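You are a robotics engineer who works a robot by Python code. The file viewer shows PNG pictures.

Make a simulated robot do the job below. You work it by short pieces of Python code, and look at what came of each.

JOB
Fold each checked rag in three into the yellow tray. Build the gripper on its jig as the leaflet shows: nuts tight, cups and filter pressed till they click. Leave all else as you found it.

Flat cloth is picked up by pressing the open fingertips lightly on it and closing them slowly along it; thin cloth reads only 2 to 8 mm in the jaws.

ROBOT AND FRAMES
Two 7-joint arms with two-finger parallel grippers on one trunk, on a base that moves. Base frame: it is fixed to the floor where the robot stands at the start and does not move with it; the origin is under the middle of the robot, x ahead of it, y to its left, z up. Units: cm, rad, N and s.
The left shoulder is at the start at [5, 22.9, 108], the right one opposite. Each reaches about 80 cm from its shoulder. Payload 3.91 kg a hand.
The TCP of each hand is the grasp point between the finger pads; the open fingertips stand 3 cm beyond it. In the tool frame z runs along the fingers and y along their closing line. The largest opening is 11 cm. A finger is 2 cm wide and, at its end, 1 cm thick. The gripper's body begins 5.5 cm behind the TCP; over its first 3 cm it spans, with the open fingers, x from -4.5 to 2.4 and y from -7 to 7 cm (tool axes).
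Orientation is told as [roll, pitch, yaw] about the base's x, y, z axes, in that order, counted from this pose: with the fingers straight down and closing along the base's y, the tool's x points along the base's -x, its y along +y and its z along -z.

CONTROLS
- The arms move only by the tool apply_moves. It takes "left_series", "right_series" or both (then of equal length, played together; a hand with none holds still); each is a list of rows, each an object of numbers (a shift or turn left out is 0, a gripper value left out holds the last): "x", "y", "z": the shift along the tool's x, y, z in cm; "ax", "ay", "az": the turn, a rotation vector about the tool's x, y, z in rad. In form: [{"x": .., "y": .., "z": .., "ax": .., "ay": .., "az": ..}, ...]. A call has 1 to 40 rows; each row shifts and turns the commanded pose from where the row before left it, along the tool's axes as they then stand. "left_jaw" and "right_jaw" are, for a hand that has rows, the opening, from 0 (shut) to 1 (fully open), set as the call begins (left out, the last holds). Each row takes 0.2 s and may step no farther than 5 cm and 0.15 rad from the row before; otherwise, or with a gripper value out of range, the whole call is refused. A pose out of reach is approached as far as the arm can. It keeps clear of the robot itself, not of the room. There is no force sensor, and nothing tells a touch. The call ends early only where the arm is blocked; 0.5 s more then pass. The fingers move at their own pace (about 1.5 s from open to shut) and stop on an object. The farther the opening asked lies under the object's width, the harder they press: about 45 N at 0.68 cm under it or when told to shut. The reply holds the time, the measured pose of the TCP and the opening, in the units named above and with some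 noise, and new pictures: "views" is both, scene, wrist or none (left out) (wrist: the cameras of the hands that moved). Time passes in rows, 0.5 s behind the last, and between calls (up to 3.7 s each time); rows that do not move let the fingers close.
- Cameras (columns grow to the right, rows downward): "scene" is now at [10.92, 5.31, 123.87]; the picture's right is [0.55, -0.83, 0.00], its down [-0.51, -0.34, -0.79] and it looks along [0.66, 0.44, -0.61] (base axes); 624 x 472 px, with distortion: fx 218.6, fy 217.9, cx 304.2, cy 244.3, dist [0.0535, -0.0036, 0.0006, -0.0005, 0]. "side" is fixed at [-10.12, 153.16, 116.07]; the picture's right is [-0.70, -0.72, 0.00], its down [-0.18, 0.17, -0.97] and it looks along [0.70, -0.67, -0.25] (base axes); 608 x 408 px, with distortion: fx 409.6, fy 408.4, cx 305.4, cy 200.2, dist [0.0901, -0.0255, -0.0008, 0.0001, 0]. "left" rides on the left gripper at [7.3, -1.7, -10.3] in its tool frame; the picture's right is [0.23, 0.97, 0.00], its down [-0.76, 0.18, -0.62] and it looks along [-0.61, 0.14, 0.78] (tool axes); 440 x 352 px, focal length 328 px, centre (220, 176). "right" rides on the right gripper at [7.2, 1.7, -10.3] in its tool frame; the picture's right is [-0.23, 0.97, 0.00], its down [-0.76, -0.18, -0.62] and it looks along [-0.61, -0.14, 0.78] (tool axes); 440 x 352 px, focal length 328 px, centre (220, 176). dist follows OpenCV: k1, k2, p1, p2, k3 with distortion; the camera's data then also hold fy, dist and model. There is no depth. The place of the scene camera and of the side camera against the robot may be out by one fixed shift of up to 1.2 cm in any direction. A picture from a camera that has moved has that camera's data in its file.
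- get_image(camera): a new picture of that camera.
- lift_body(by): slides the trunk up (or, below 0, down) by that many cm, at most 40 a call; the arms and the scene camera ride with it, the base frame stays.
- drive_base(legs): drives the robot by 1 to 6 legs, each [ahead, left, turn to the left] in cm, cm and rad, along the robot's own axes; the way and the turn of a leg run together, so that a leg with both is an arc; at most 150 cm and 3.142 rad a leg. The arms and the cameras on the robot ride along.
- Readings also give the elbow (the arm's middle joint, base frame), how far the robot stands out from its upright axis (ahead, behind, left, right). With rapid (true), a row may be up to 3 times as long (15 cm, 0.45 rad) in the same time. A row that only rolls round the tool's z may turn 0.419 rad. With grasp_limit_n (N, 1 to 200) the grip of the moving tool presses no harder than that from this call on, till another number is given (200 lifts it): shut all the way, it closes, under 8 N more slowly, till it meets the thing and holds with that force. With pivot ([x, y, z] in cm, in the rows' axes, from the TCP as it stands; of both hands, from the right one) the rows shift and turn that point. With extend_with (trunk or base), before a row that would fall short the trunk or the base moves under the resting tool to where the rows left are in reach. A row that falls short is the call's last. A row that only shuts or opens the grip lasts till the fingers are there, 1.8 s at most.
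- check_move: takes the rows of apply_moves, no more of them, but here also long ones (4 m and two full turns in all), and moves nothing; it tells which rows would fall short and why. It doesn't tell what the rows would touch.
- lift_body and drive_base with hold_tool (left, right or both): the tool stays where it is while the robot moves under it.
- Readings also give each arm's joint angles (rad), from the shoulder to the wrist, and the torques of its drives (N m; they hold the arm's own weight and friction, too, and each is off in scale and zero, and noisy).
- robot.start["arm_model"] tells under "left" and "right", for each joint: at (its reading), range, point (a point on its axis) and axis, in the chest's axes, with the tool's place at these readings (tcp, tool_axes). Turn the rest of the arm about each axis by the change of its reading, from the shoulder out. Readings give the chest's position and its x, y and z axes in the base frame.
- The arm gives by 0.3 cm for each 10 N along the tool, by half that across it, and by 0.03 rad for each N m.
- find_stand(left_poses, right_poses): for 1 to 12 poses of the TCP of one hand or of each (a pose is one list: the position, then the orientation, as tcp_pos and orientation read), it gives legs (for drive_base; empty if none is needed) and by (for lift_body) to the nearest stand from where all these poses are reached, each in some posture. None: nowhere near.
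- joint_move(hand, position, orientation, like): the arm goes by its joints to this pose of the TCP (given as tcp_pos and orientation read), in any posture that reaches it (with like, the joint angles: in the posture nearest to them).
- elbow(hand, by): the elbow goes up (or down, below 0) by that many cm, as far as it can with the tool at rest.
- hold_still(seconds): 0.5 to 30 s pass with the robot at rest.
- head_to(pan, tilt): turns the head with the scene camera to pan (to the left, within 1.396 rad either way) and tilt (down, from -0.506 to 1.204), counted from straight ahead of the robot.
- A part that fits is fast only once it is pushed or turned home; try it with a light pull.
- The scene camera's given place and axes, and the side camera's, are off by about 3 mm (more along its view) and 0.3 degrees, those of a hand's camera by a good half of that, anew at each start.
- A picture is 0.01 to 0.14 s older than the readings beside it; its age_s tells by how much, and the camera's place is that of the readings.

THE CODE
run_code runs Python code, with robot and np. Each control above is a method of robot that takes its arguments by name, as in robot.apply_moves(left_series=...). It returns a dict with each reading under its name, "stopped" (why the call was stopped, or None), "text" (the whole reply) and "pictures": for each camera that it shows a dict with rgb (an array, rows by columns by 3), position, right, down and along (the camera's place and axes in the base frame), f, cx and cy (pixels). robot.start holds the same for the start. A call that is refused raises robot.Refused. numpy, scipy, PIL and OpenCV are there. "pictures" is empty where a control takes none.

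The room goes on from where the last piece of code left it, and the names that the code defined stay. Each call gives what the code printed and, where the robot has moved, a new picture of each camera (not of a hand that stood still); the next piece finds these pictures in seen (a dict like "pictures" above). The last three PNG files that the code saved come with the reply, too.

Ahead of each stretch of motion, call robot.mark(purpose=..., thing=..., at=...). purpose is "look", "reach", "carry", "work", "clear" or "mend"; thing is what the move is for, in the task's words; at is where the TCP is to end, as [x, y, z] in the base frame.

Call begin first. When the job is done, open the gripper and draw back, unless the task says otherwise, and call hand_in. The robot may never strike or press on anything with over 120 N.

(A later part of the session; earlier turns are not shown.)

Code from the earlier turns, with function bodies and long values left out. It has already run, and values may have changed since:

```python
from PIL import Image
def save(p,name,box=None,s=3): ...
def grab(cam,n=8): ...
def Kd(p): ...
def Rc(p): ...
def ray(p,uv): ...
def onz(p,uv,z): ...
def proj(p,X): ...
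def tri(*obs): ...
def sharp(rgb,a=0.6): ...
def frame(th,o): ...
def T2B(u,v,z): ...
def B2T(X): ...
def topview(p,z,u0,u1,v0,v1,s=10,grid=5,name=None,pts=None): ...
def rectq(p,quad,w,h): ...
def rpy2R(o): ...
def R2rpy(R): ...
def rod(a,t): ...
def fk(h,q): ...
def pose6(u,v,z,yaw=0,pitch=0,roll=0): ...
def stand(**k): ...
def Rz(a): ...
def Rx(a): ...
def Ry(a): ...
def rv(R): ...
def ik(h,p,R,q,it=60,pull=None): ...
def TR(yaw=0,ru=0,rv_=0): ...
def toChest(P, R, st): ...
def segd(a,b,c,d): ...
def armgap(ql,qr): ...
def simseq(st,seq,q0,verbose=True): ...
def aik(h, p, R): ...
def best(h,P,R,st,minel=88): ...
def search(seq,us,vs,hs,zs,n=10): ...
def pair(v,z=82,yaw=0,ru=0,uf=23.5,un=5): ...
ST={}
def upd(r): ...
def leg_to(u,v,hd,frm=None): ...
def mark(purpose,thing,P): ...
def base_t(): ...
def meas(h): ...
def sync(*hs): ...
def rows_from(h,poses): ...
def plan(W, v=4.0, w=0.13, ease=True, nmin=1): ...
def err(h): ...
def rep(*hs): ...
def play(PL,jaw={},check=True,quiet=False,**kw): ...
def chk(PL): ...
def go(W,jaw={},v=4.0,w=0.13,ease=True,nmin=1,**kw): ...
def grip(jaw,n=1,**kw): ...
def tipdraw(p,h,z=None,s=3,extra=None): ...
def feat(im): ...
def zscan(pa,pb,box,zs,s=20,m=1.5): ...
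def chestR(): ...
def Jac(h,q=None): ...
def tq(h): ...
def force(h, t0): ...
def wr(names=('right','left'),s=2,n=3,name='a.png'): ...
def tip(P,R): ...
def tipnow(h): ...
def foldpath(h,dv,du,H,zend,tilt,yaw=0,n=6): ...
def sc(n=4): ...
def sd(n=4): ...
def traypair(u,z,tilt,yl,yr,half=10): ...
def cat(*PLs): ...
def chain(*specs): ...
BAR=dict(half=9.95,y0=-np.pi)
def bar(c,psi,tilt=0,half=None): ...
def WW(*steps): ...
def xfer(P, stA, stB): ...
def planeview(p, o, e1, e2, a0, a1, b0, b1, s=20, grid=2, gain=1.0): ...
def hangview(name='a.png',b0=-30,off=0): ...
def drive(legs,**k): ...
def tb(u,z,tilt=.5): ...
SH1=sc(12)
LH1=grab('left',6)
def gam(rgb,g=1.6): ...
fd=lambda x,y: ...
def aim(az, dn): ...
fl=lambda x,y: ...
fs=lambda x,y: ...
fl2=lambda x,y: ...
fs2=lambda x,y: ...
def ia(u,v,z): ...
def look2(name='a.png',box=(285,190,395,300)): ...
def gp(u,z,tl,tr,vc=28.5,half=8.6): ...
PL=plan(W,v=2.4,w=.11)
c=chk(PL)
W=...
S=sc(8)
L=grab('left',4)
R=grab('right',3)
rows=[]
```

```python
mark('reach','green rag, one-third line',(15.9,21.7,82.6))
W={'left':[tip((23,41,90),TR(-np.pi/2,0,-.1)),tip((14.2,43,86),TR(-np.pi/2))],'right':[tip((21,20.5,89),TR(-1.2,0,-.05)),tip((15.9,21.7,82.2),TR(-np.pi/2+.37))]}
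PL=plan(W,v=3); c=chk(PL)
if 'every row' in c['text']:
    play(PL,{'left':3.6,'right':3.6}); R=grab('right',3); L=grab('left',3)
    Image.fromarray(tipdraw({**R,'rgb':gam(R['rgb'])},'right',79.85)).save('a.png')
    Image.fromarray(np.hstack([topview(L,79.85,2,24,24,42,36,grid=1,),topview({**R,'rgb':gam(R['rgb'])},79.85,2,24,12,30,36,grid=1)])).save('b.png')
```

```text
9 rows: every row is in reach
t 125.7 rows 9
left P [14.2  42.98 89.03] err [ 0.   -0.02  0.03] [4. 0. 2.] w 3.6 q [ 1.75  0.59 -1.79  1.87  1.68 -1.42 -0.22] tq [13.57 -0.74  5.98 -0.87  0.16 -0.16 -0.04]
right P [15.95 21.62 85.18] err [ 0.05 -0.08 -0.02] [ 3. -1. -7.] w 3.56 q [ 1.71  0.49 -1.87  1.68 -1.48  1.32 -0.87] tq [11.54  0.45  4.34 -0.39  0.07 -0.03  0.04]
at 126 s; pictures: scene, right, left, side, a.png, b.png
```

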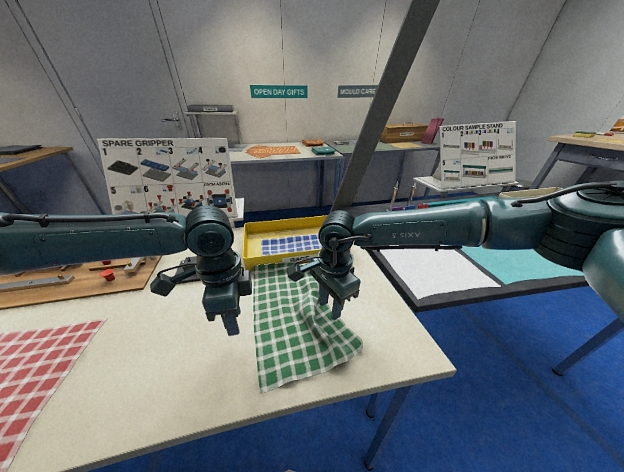

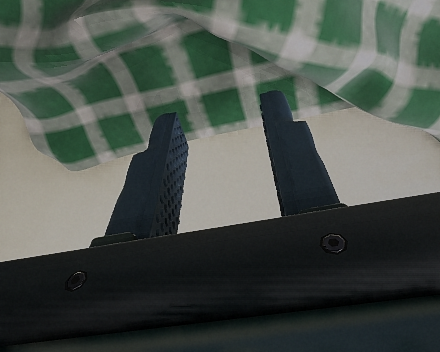

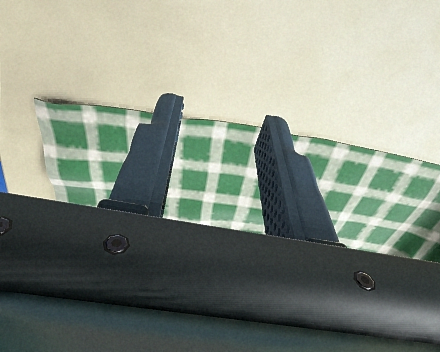

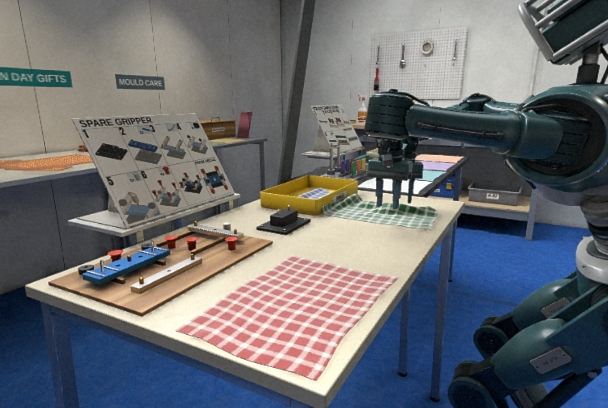

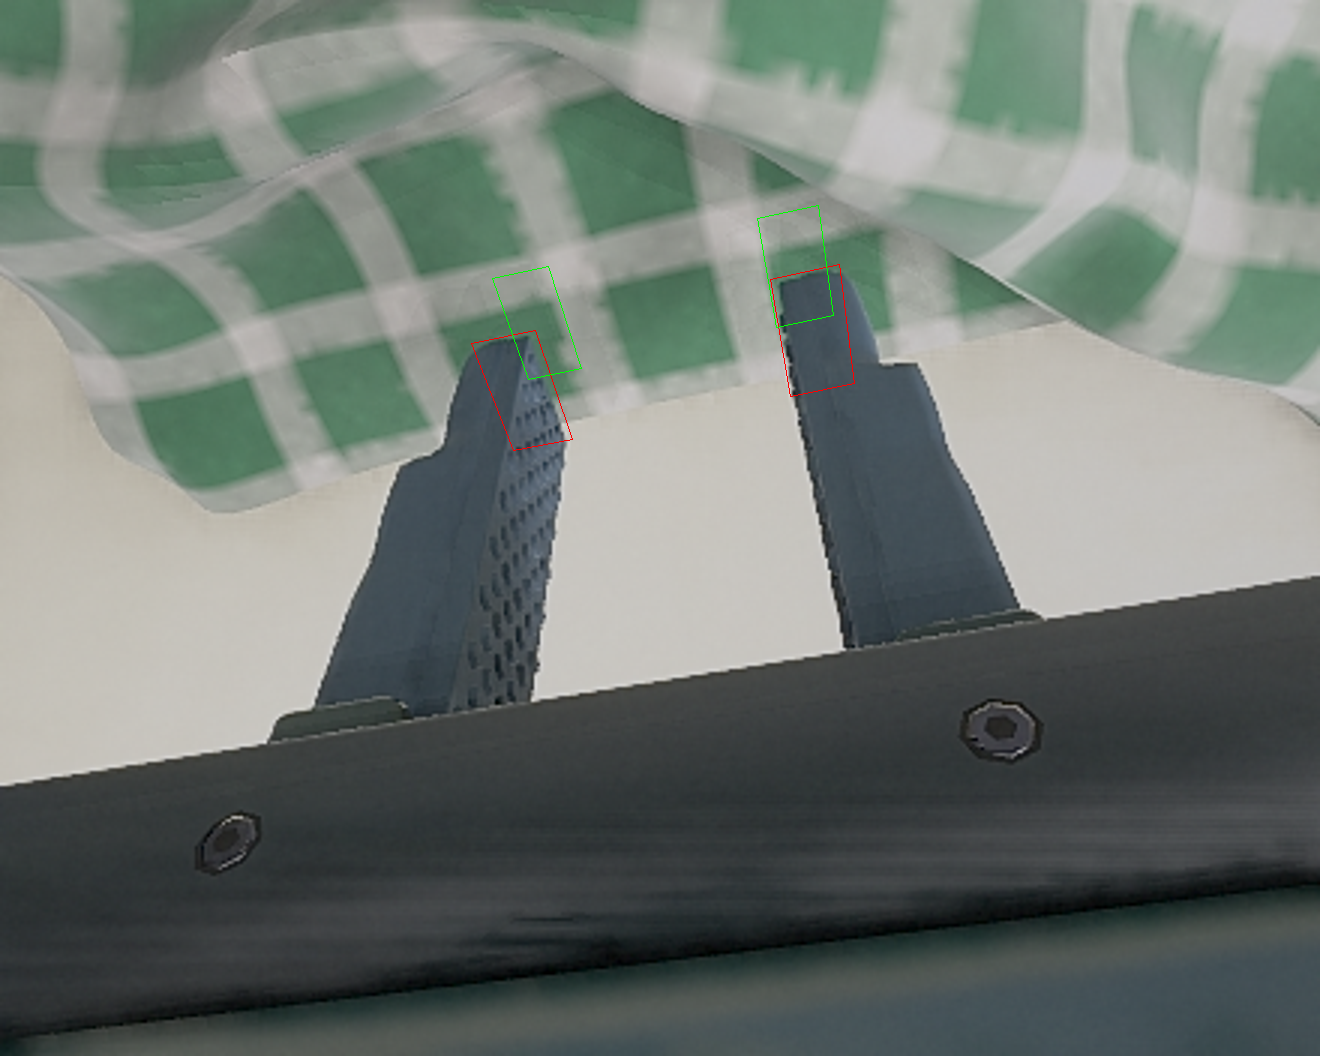

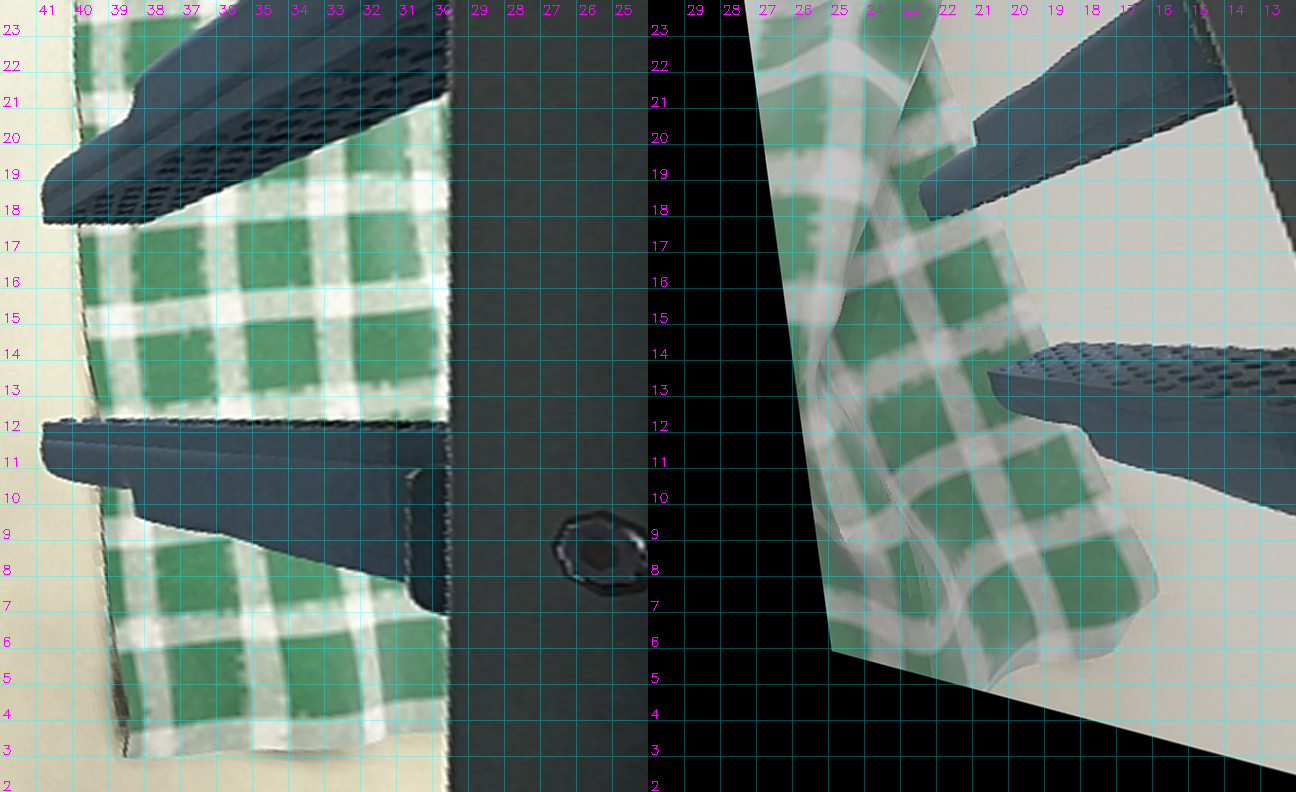

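```python
go({'right':[((16.05,21.55,82.55),None)]},v=1.2)
grip({'right':0},grasp_limit_n=7)
mark('work','pull the green rag flat',(14.6,17.4,83.6))
W={'right':[tip((15.7,20.5,80.6),TR(-np.pi/2+.3)),tip((14.9,17.6,80.6),TR(-np.pi/2+.07))],'left':[tip((14.25,41,85),TR(-np.pi/2+.03)),tip((14.3,38.0,82),TR(-np.pi/2+.06))]}
go(W,v=1.4); L=grab('left',3)
Image.fromarray(tipdraw(L,'left',79.85)).save('a.png'); topview(sc(6),79.9,-2,38,10,46,22,grid=2,name='b.png')
```

```text
t 127.0 rows 5
right P [16.09 21.52 82.81] err [ 0.04 -0.03  0.26] [ 3. -2. -7.] w 3.56 q [ 1.66  0.48 -1.89  1.66 -1.51  1.28 -0.88] tq [ 9.66  0.4   3.48 -0.2   0.08 -0.06  0.03]
t 129.6 rows 1
right P [16.11 21.53 82.8 ] err [ 0.06 -0.02  0.25] [ 5. -9. -5.] w 0.2 q [ 1.66  0.48 -1.89  1.67 -1.52  1.28 -0.87] tq [ 9.07  1.17  2.71  0.2   0.06 -0.02  0.01]
t 131.5 rows 7
right P [14.93 17.61 83.5 ] err [ 0.03  0.01 -0.1 ] [ 7.  2. -7.] w 0.2 q [ 1.68  0.61 -1.9   1.75 -1.52  1.29 -0.62] tq [10.89  0.63  4.54 -0.57  0.06  0.12 -0.07]
left P [14.27 37.98 84.95] err [-0.03 -0.02 -0.05] [-0.  3.  1.] w 3.6 q [ 1.66  0.43 -1.8   1.76  1.61 -1.36 -0.1 ] tq [14.59 -0.13  6.21 -0.87  0.08 -0.09  0.02]
at 131 s; pictures: scene, right, left, side, a.png, b.png
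```

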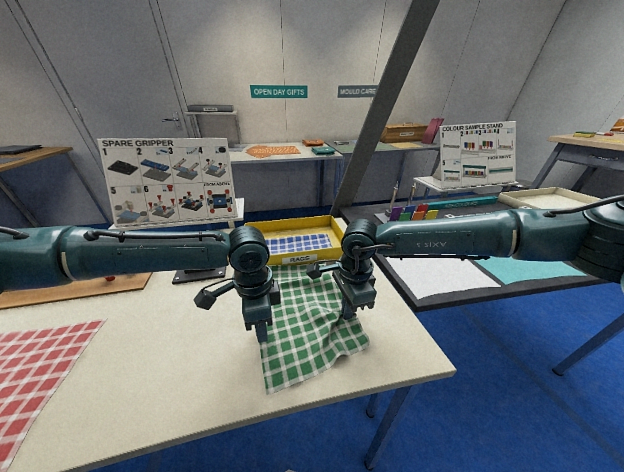

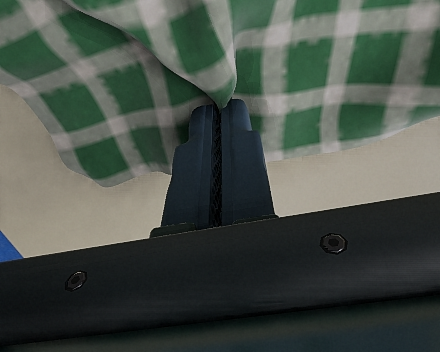

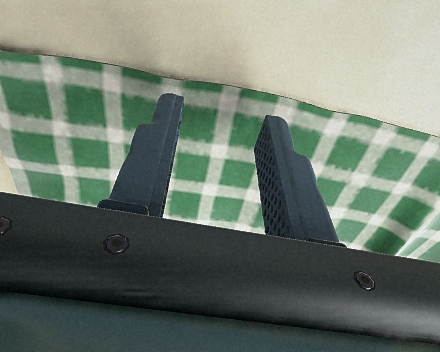

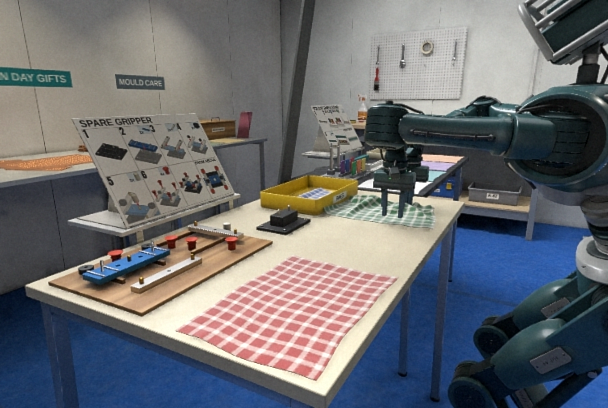

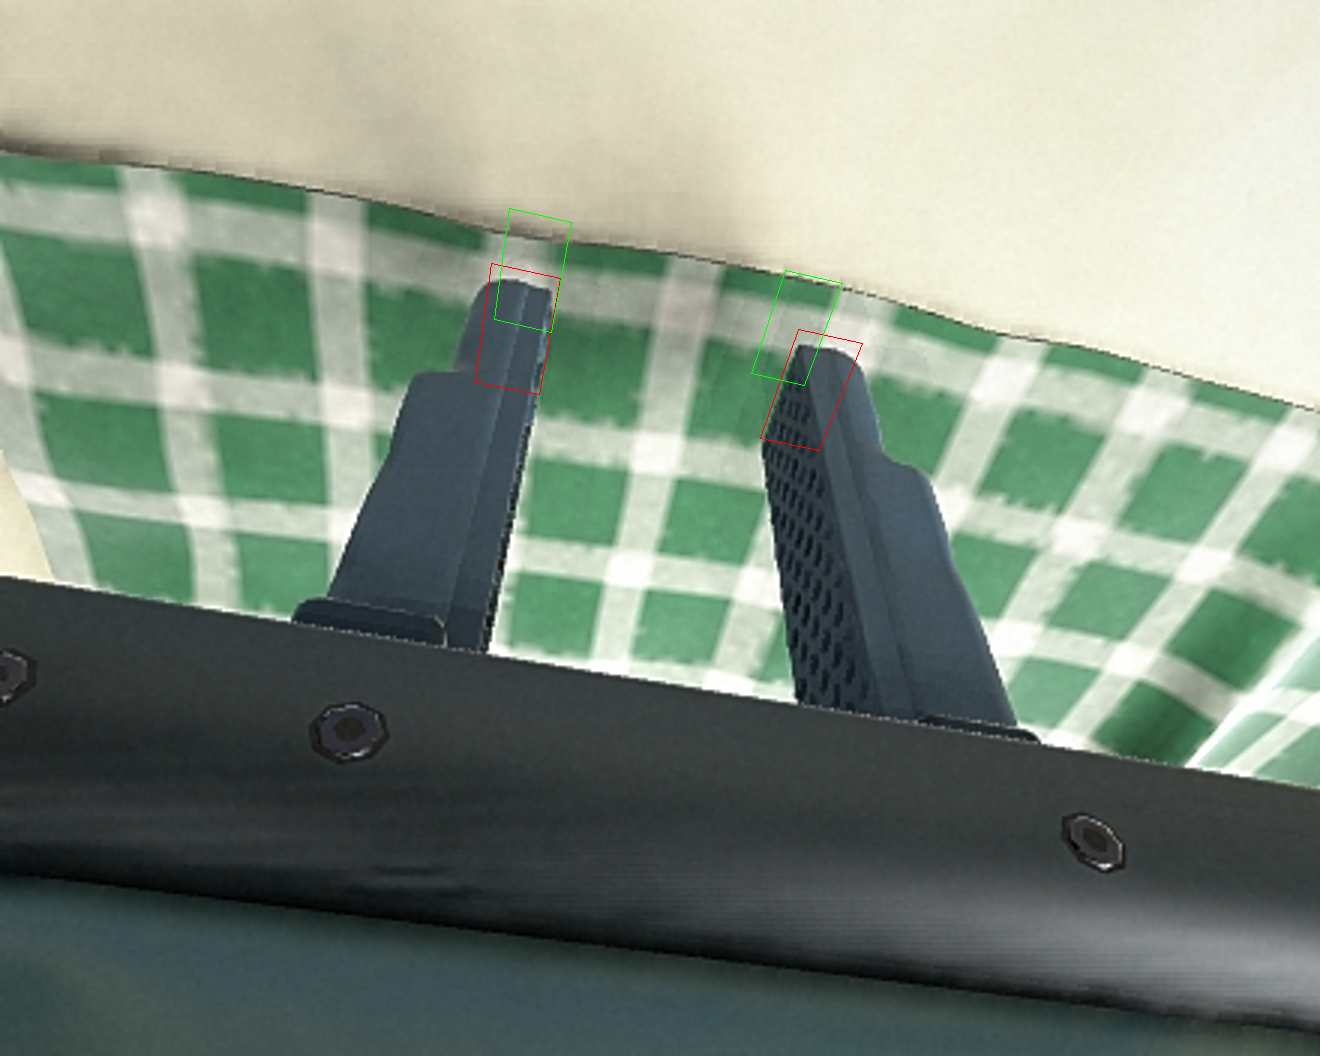

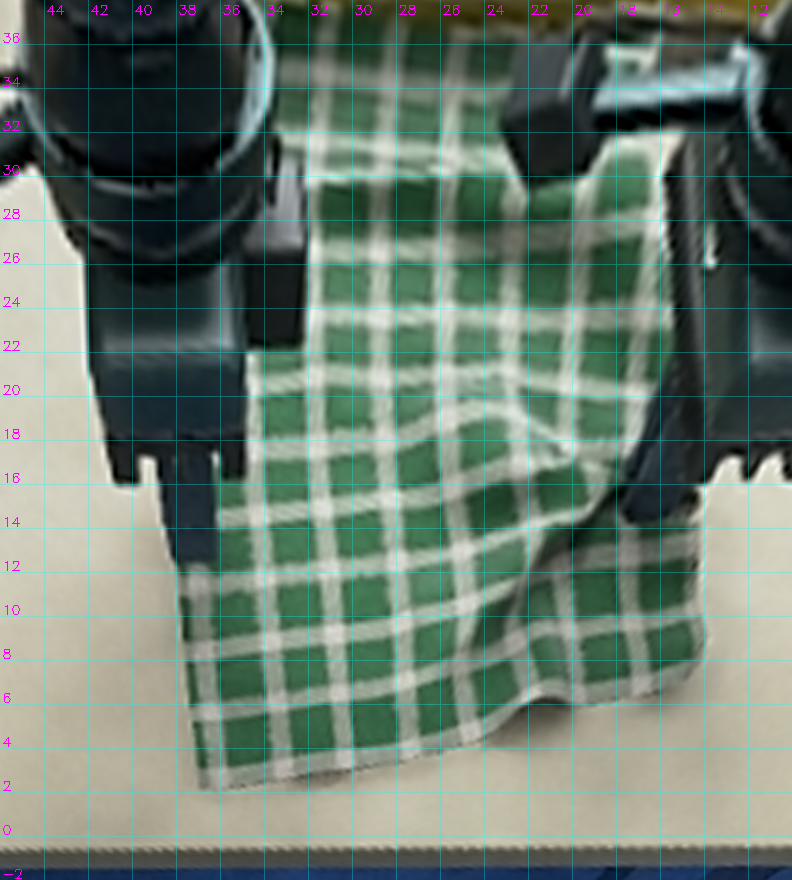

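```python
mark('reach','green rag, one-third line',(13.85,36.6,82.6))
go({'left':[((13.85,36.6,84),TR(-np.pi/2+.08)),((13.85,36.6,82.55),None)]},v=1.2)
grip({'left':0},grasp_limit_n=7); wr(name='a.png')
if ST['left_grip_width']>.12:
    BAR.update(half=9.9,y0=-np.pi)
    W=WW(bar((15.5,27,88),np.pi/2+.03,.05,9.7),bar((19,26.5,100),np.pi/2,.3),bar((24,25.5,108),np.pi/2,.45),bar((25.5,24.5,111),np.pi/2,.5))
    PL=plan(W,v=3); c=chk(PL)
    if 'every row' in c['text']:
        mark('carry','green rag to the yellow tray',W['right'][-1][0])
        play(PL,grasp_limit_n=15); hangview('b.png')
```

```text
t 132.7 rows 5
left P [13.88 36.57 82.94] err [ 0.03 -0.03  0.39] [-0.  3. -1.] w 3.6 q [ 1.61  0.38 -1.82  1.73  1.58 -1.34 -0.06] tq [10.76  0.21  3.84 -0.65 -0.16  0.47  0.  ]
t 135.8 rows 1
left P [13.89 36.51 82.96] err [ 0.04 -0.09  0.41] [-5.  2. -0.] w 0.17 q [ 1.62  0.39 -1.83  1.73  1.58 -1.32 -0.05] tq [11.18 -0.07  3.65 -0.95 -0.18 -0.17 -0.05]
13 rows: every row is in reach
t 138.8 rows 13
left P [ 24.09  34.29 113.67] err [ 0.03 -0.11  0.04] [-3.  6. -7.] w 0.2 q [ 2.12  0.26 -1.61  1.38  1.61 -1.59 -0.37] tq [14.32  2.6   4.44 -3.52 -0.7  -0.57  0.04]
right P [ 23.99  14.56 113.68] err [-0.07 -0.04  0.05] [ 7. -4. -0.] w 0.2 q [ 2.13  0.62 -1.66  1.51 -1.49  1.48 -0.76] tq [11.02  1.73  2.73 -2.   -0.84  0.01  0.05]
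at 139 s; pictures: scene, right, left, side, a.png, b.png
```

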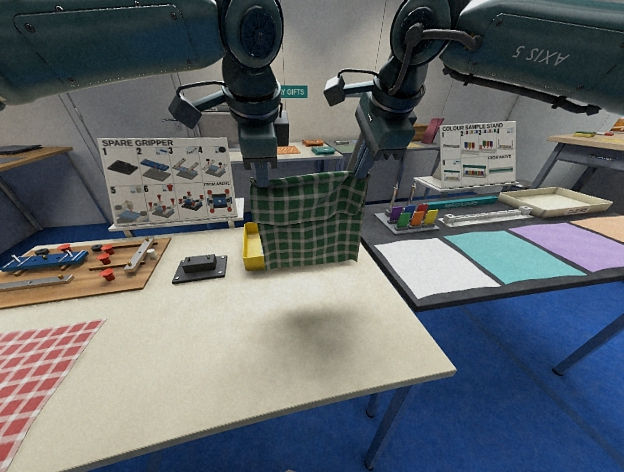

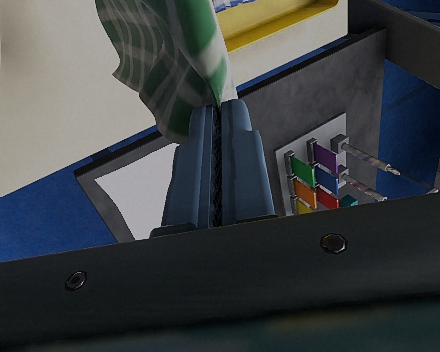

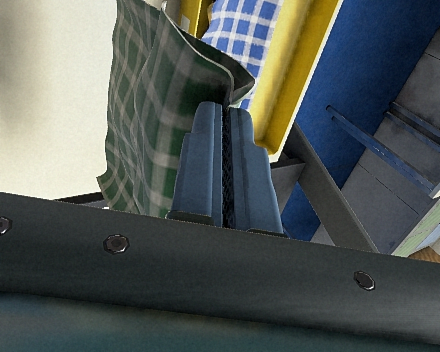

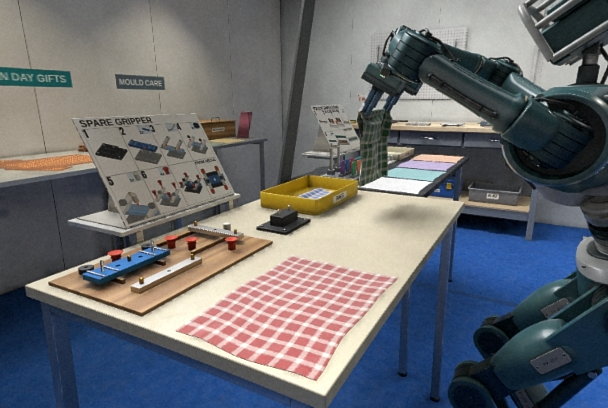

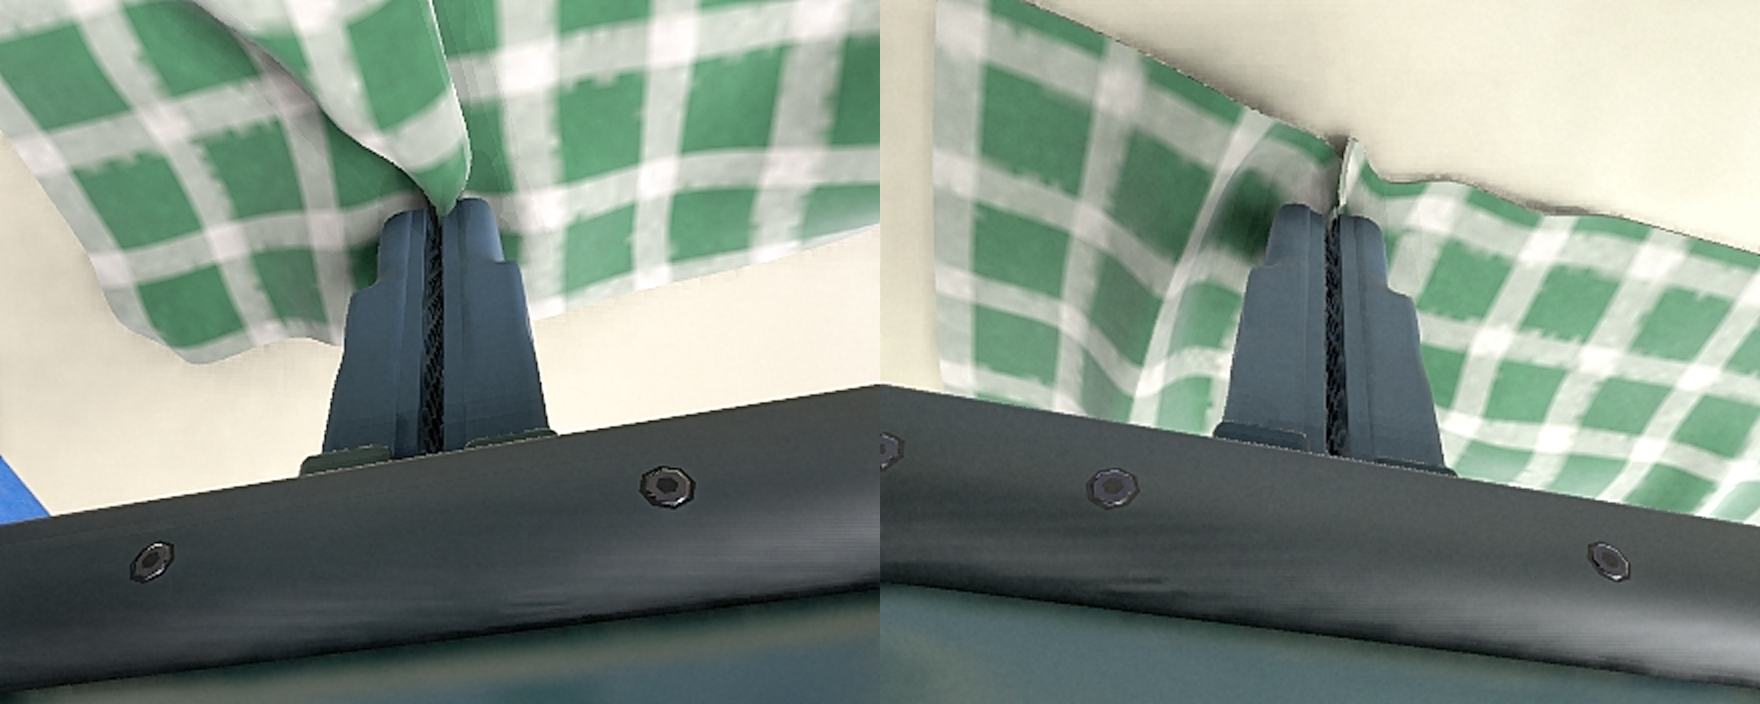

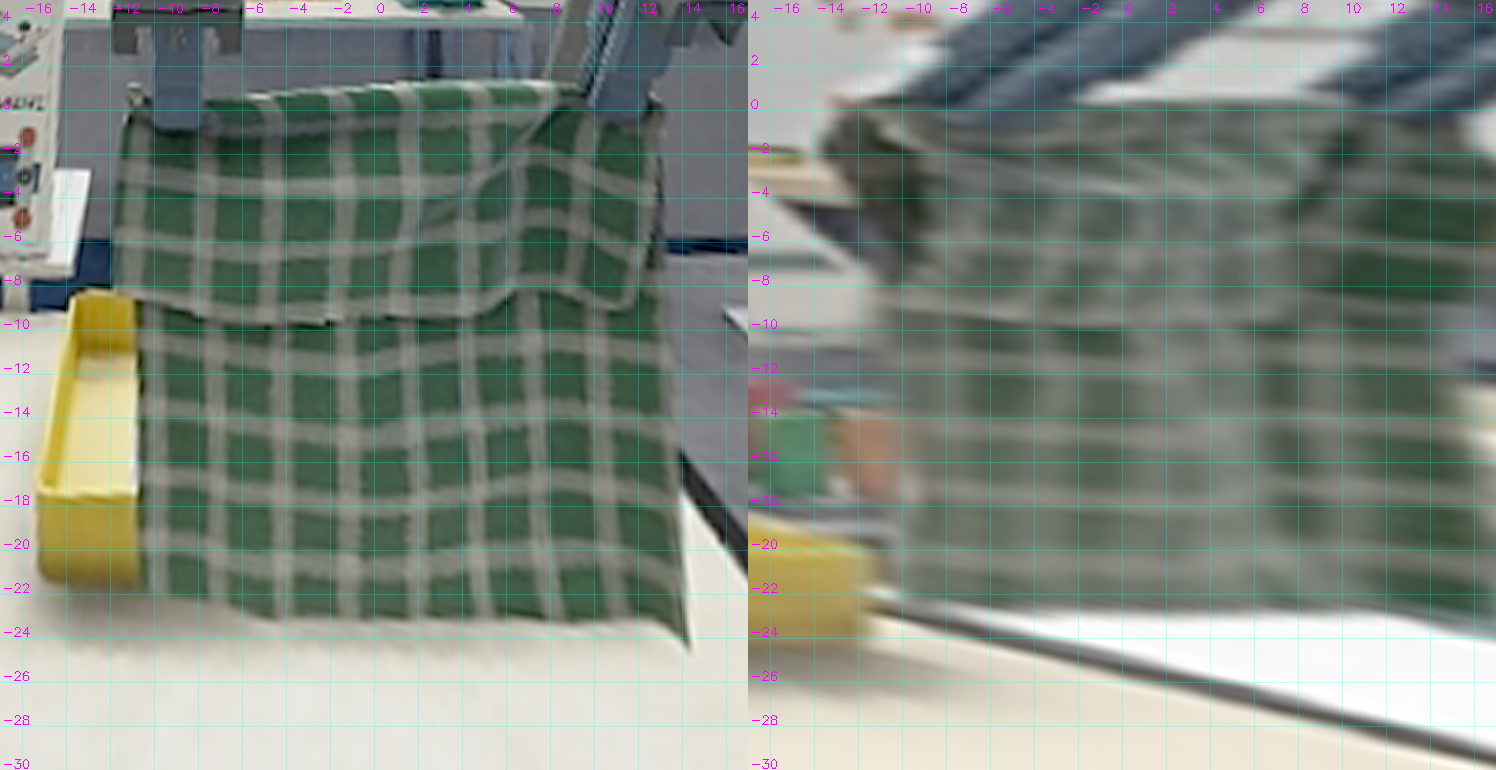

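```python
drive([leg_to(-16.3,37.5,-.1)])
BAR['half']=10.35; VC=24.4
A=WW(tb(39.4,109.5),tb(39.9,104.3),tb(43.2,102.5),tb(48.5,97.2,.55),tb(53.9,91.8,.62))
PL=plan(A,v=1.8); c=chk(PL)
if 'every row' in c['text']:
    mark('work','fold green rag into the tray',A['right'][-1][0])
    play(PL); wr()
    S=sc(6); save(S,'b.png',(220,160,420,320),6)
    Image.fromarray(np.hstack([topview(p,80.7,36,60,8,40,16,grid=2) for p in (S,grab('left',2),grab('right',2))])).save('c.png')
```

```text
stopped None base [-16.49  37.48  -0.1  108.07]
left P [ 36.96  35.79 113.71] err [ 0.02 -0.06  0.08] [-3.  6. -7.] w 0.2 q [ 2.12  0.26 -1.61  1.38  1.61 -1.59 -0.37] tq [14.44  3.26  4.53 -3.51 -0.61 -0.67 -0.05]
right P [ 36.85  15.98 113.67] err [-0.09 -0.06  0.04] [ 7. -4. -0.] w 0.2 q [ 2.13  0.62 -1.66  1.52 -1.49  1.47 -0.76] tq [10.74  0.66  3.15 -2.33 -0.8   0.12  0.  ]
17 rows: every row is in reach
t 146.5 rows 17
left P [52.01 34.36 94.4 ] err [-0.15 -0.39  0.16] [-10.   6. -10.] w 0.2 q [ 1.73  0.08 -1.82  0.94  1.31 -1.12 -0.51] tq [18.34  3.17  3.86 -2.85 -0.64 -0.65 -0.05]
right P [52.16 14.25 94.49] err [0.01 0.2  0.25] [14.  0.  5.] w 0.2 q [ 1.7   0.41 -1.75  1.04 -1.74  0.98 -0.94] tq [14.18  2.86  3.44 -1.92 -0.81 -0.09 -0.02]
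at 147 s; pictures: scene, right, left, side, a.png, b.png, c.png
```

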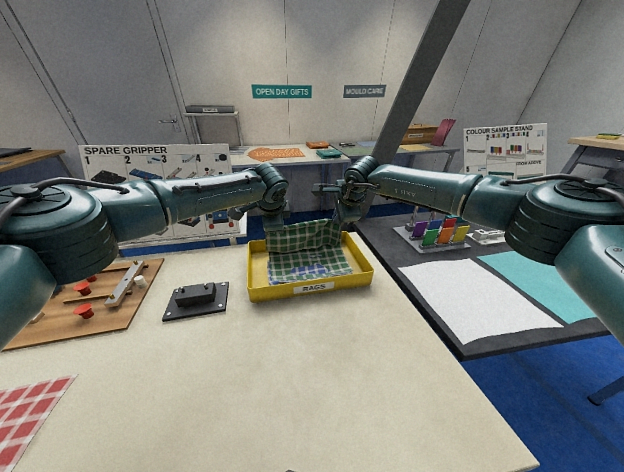

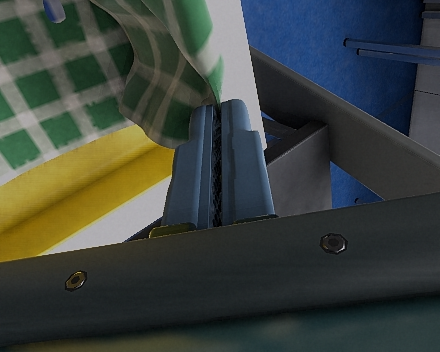

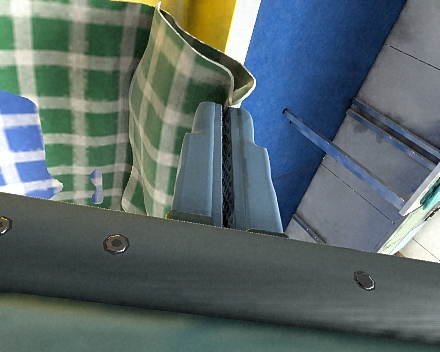

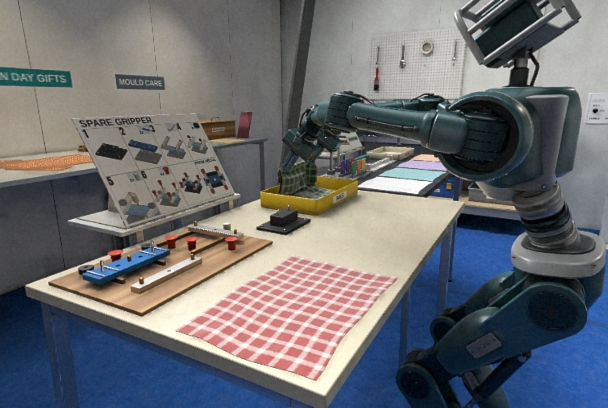

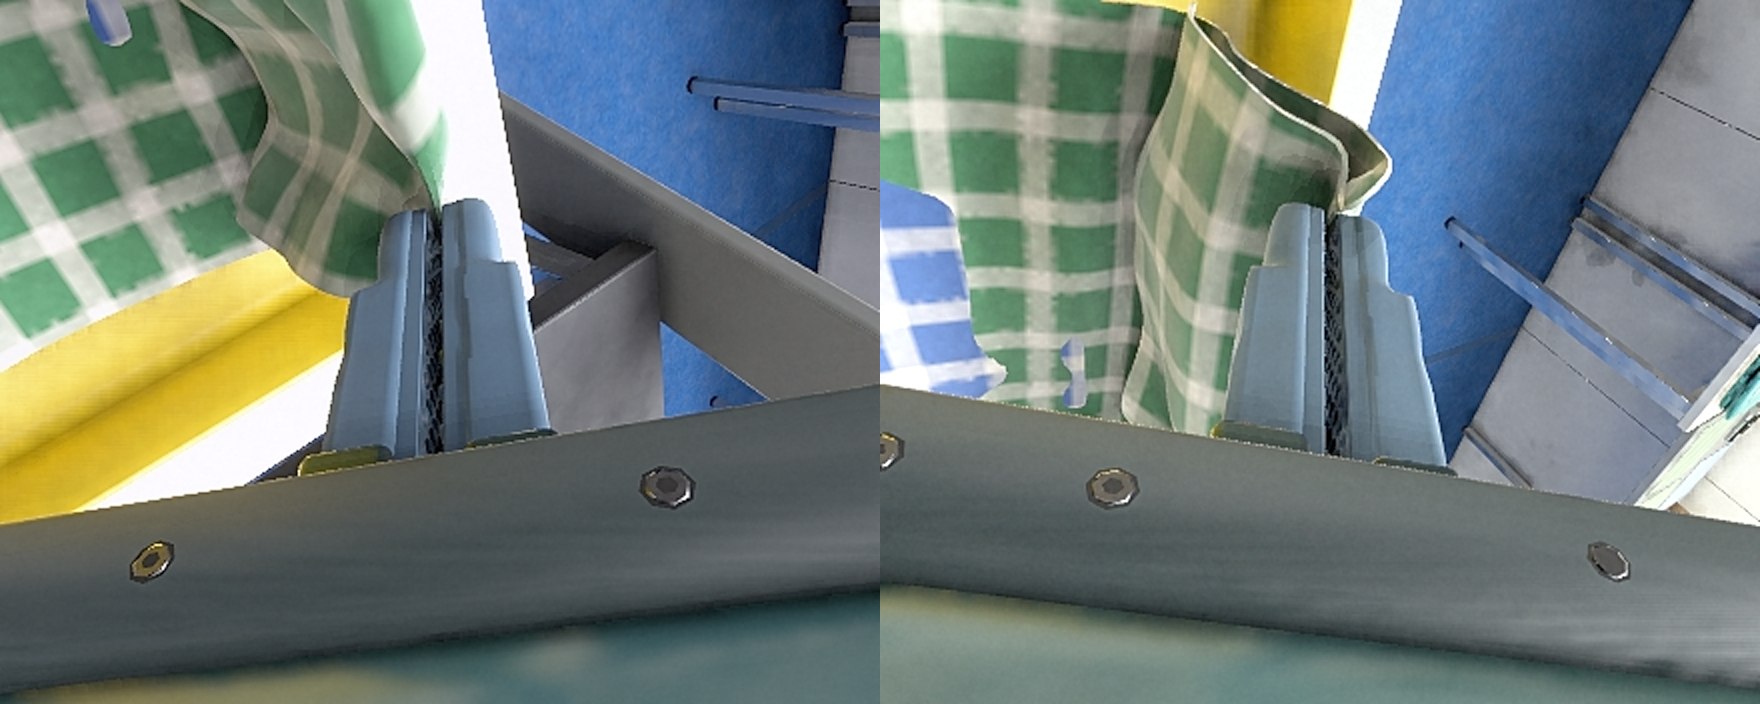

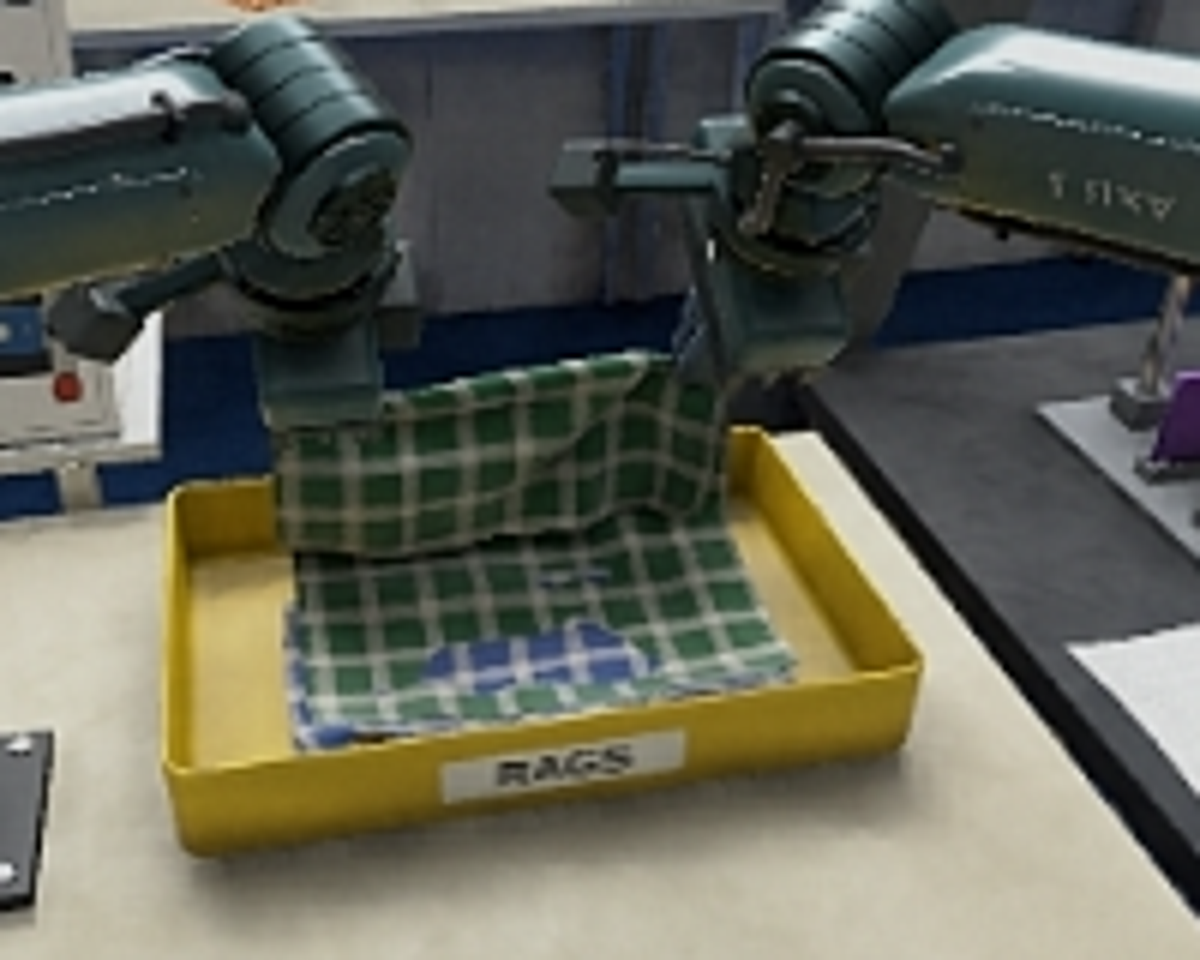

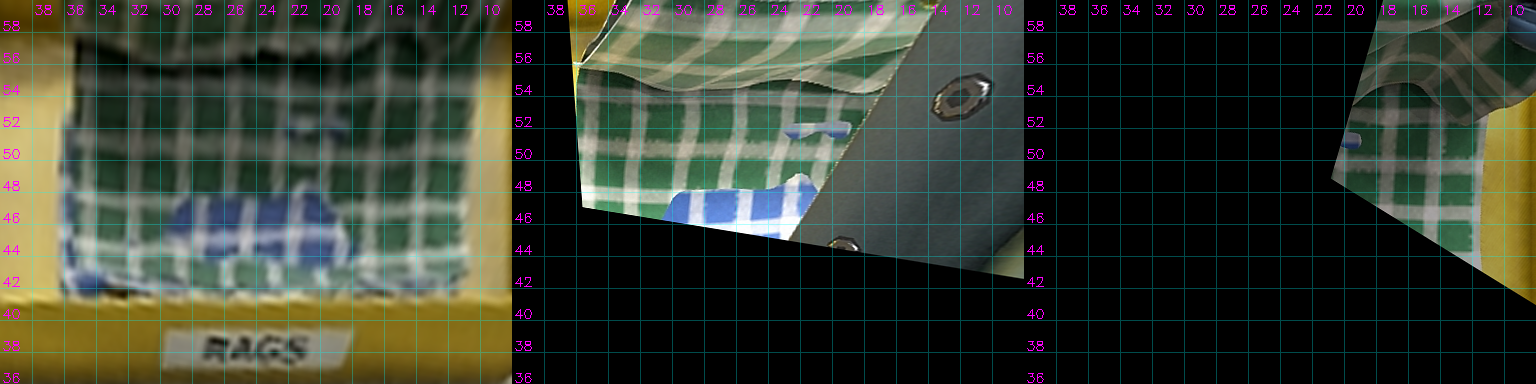

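```python
BAR['half']=9.8
B=WW(tb(53.8,90.7,.62),tb(52.2,88.9,.6),tb(48.2,85.9,.55),tb(44.2,82.9,.52),tb(42.9,82.3,.5))
mark('work','fold green rag into the tray',B['right'][-1][0])
go(B,v=1.4); wr()
S=sc(6)
Image.fromarray(np.hstack([topview(p,81.2,34,60,8,40,16,grid=2) for p in (S,grab('left',2),grab('right',2))])).save('c.png')
```

```text
t 149.9 rows 13
left P [41.27 33.99 84.99] err [-0.19 -0.21  0.06] [-2.  1. -7.] w 0.2 q [ 1.65  0.2  -1.9   1.4   1.19 -1.17 -0.13] tq [16.24  0.5   5.55 -1.41 -0.35 -0.05 -0.05]
right P [41.53 14.68 84.97] err [0.07 0.08 0.04] [  9. -11.   2.] w 0.2 q [ 1.65  0.62 -1.9   1.55 -1.93  0.96 -0.58] tq [11.9   0.72  4.27 -0.66 -0.2  -0.16 -0.05]
at 150 s; pictures: scene, right, left, side, a.png, c.png
```

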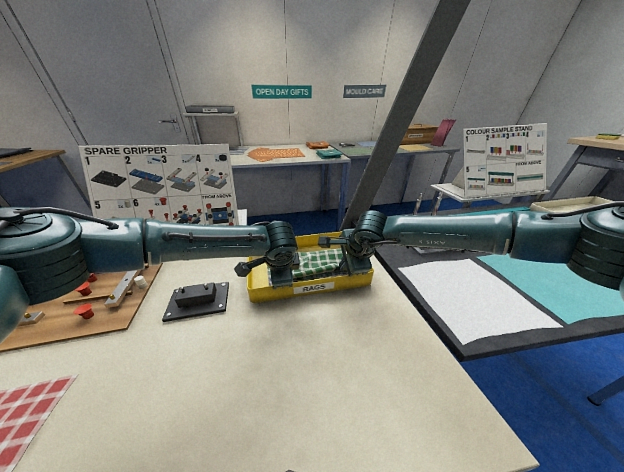

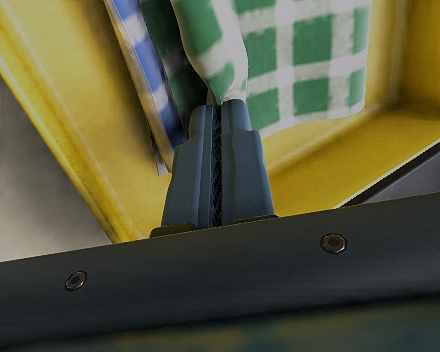

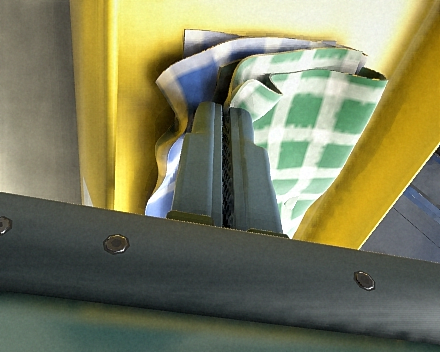

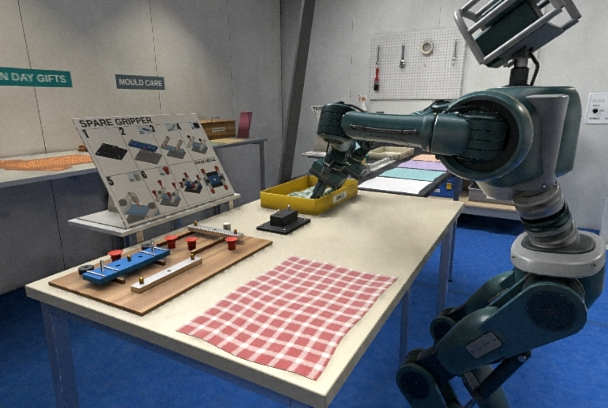

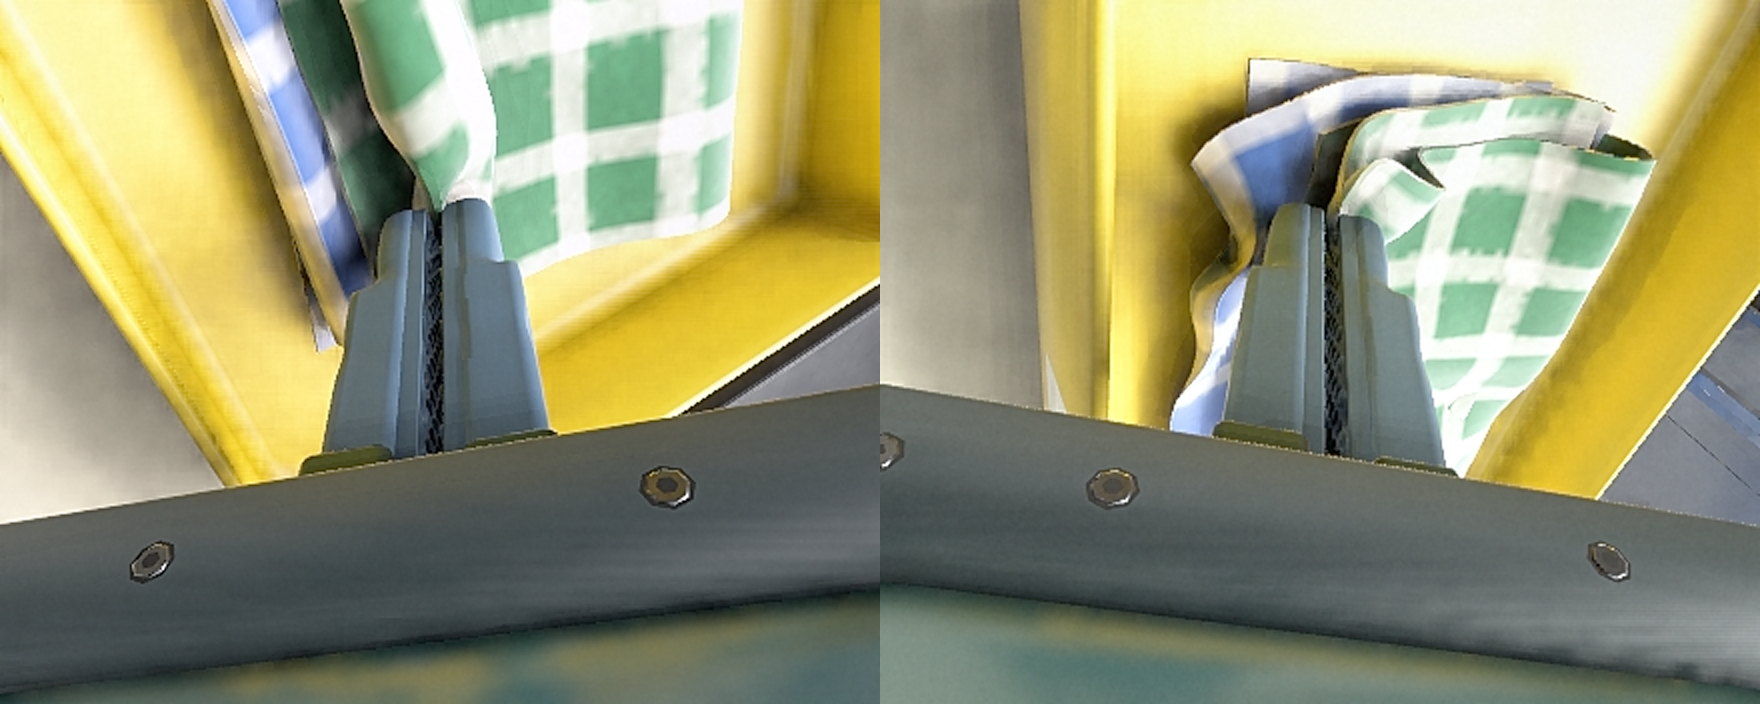

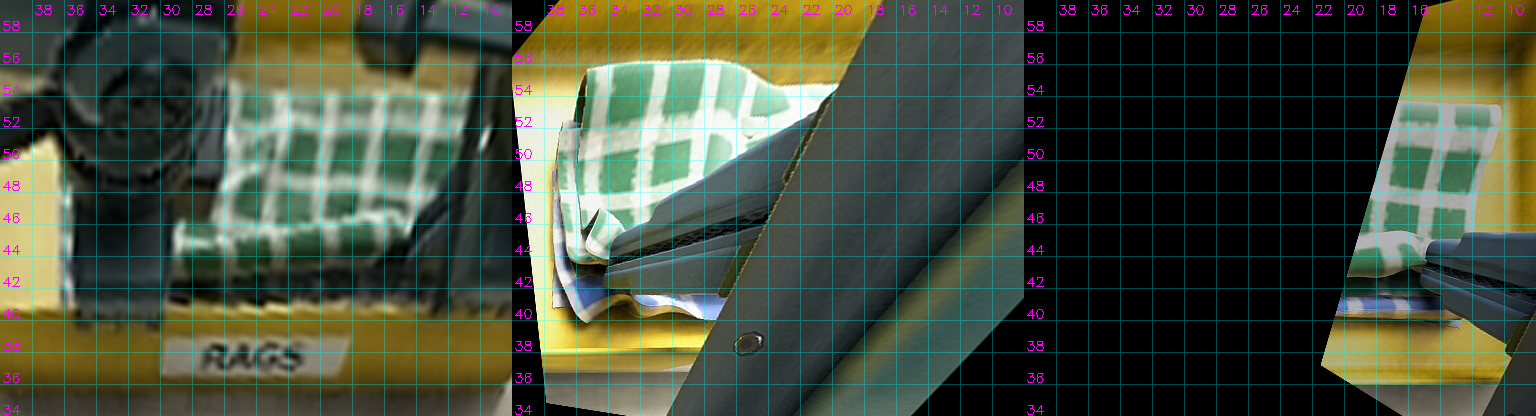

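```python
go(WW(tb(41.9,82.3,.5)),v=.7,quiet=True)
mark('clear','green rag in the tray',tb(40.5,92,.3)['right'][0])
grip({'left':1.5,'right':1.5},grasp_limit_n=200,quiet=True)
wr(name='a.png')
go(WW(tb(41.2,82.9,.4),tb(40.8,85,.32),tb(41.5,93,.3)),v=1.8)
wr(name='b.png')
Image.fromarray(np.hstack([topview(p,81.3,34,60,8,40,16,grid=2) for p in (sc(6),grab('left',2),grab('right',2))])).save('c.png')
```

```text
t 153.8 rows 9
left P [40.51 34.04 95.96] err [-0.1  -0.16  0.09] [-0. -1. -9.] w 1.49 q [ 1.8   0.19 -1.73  1.27  1.54 -1.41 -0.4 ] tq [16.7   0.47  5.64 -1.41 -0.2   0.05  0.06]
right P [40.58 14.69 95.93] err [-0.04  0.09  0.06] [ 5. -8. -0.] w 1.49 q [ 1.84  0.58 -1.79  1.42 -1.54  1.3  -0.82] tq [12.3  -0.06  4.12 -1.21 -0.15 -0.31  0.05]
at 154 s; pictures: scene, right, left, side, a.png, b.png, c.png
```

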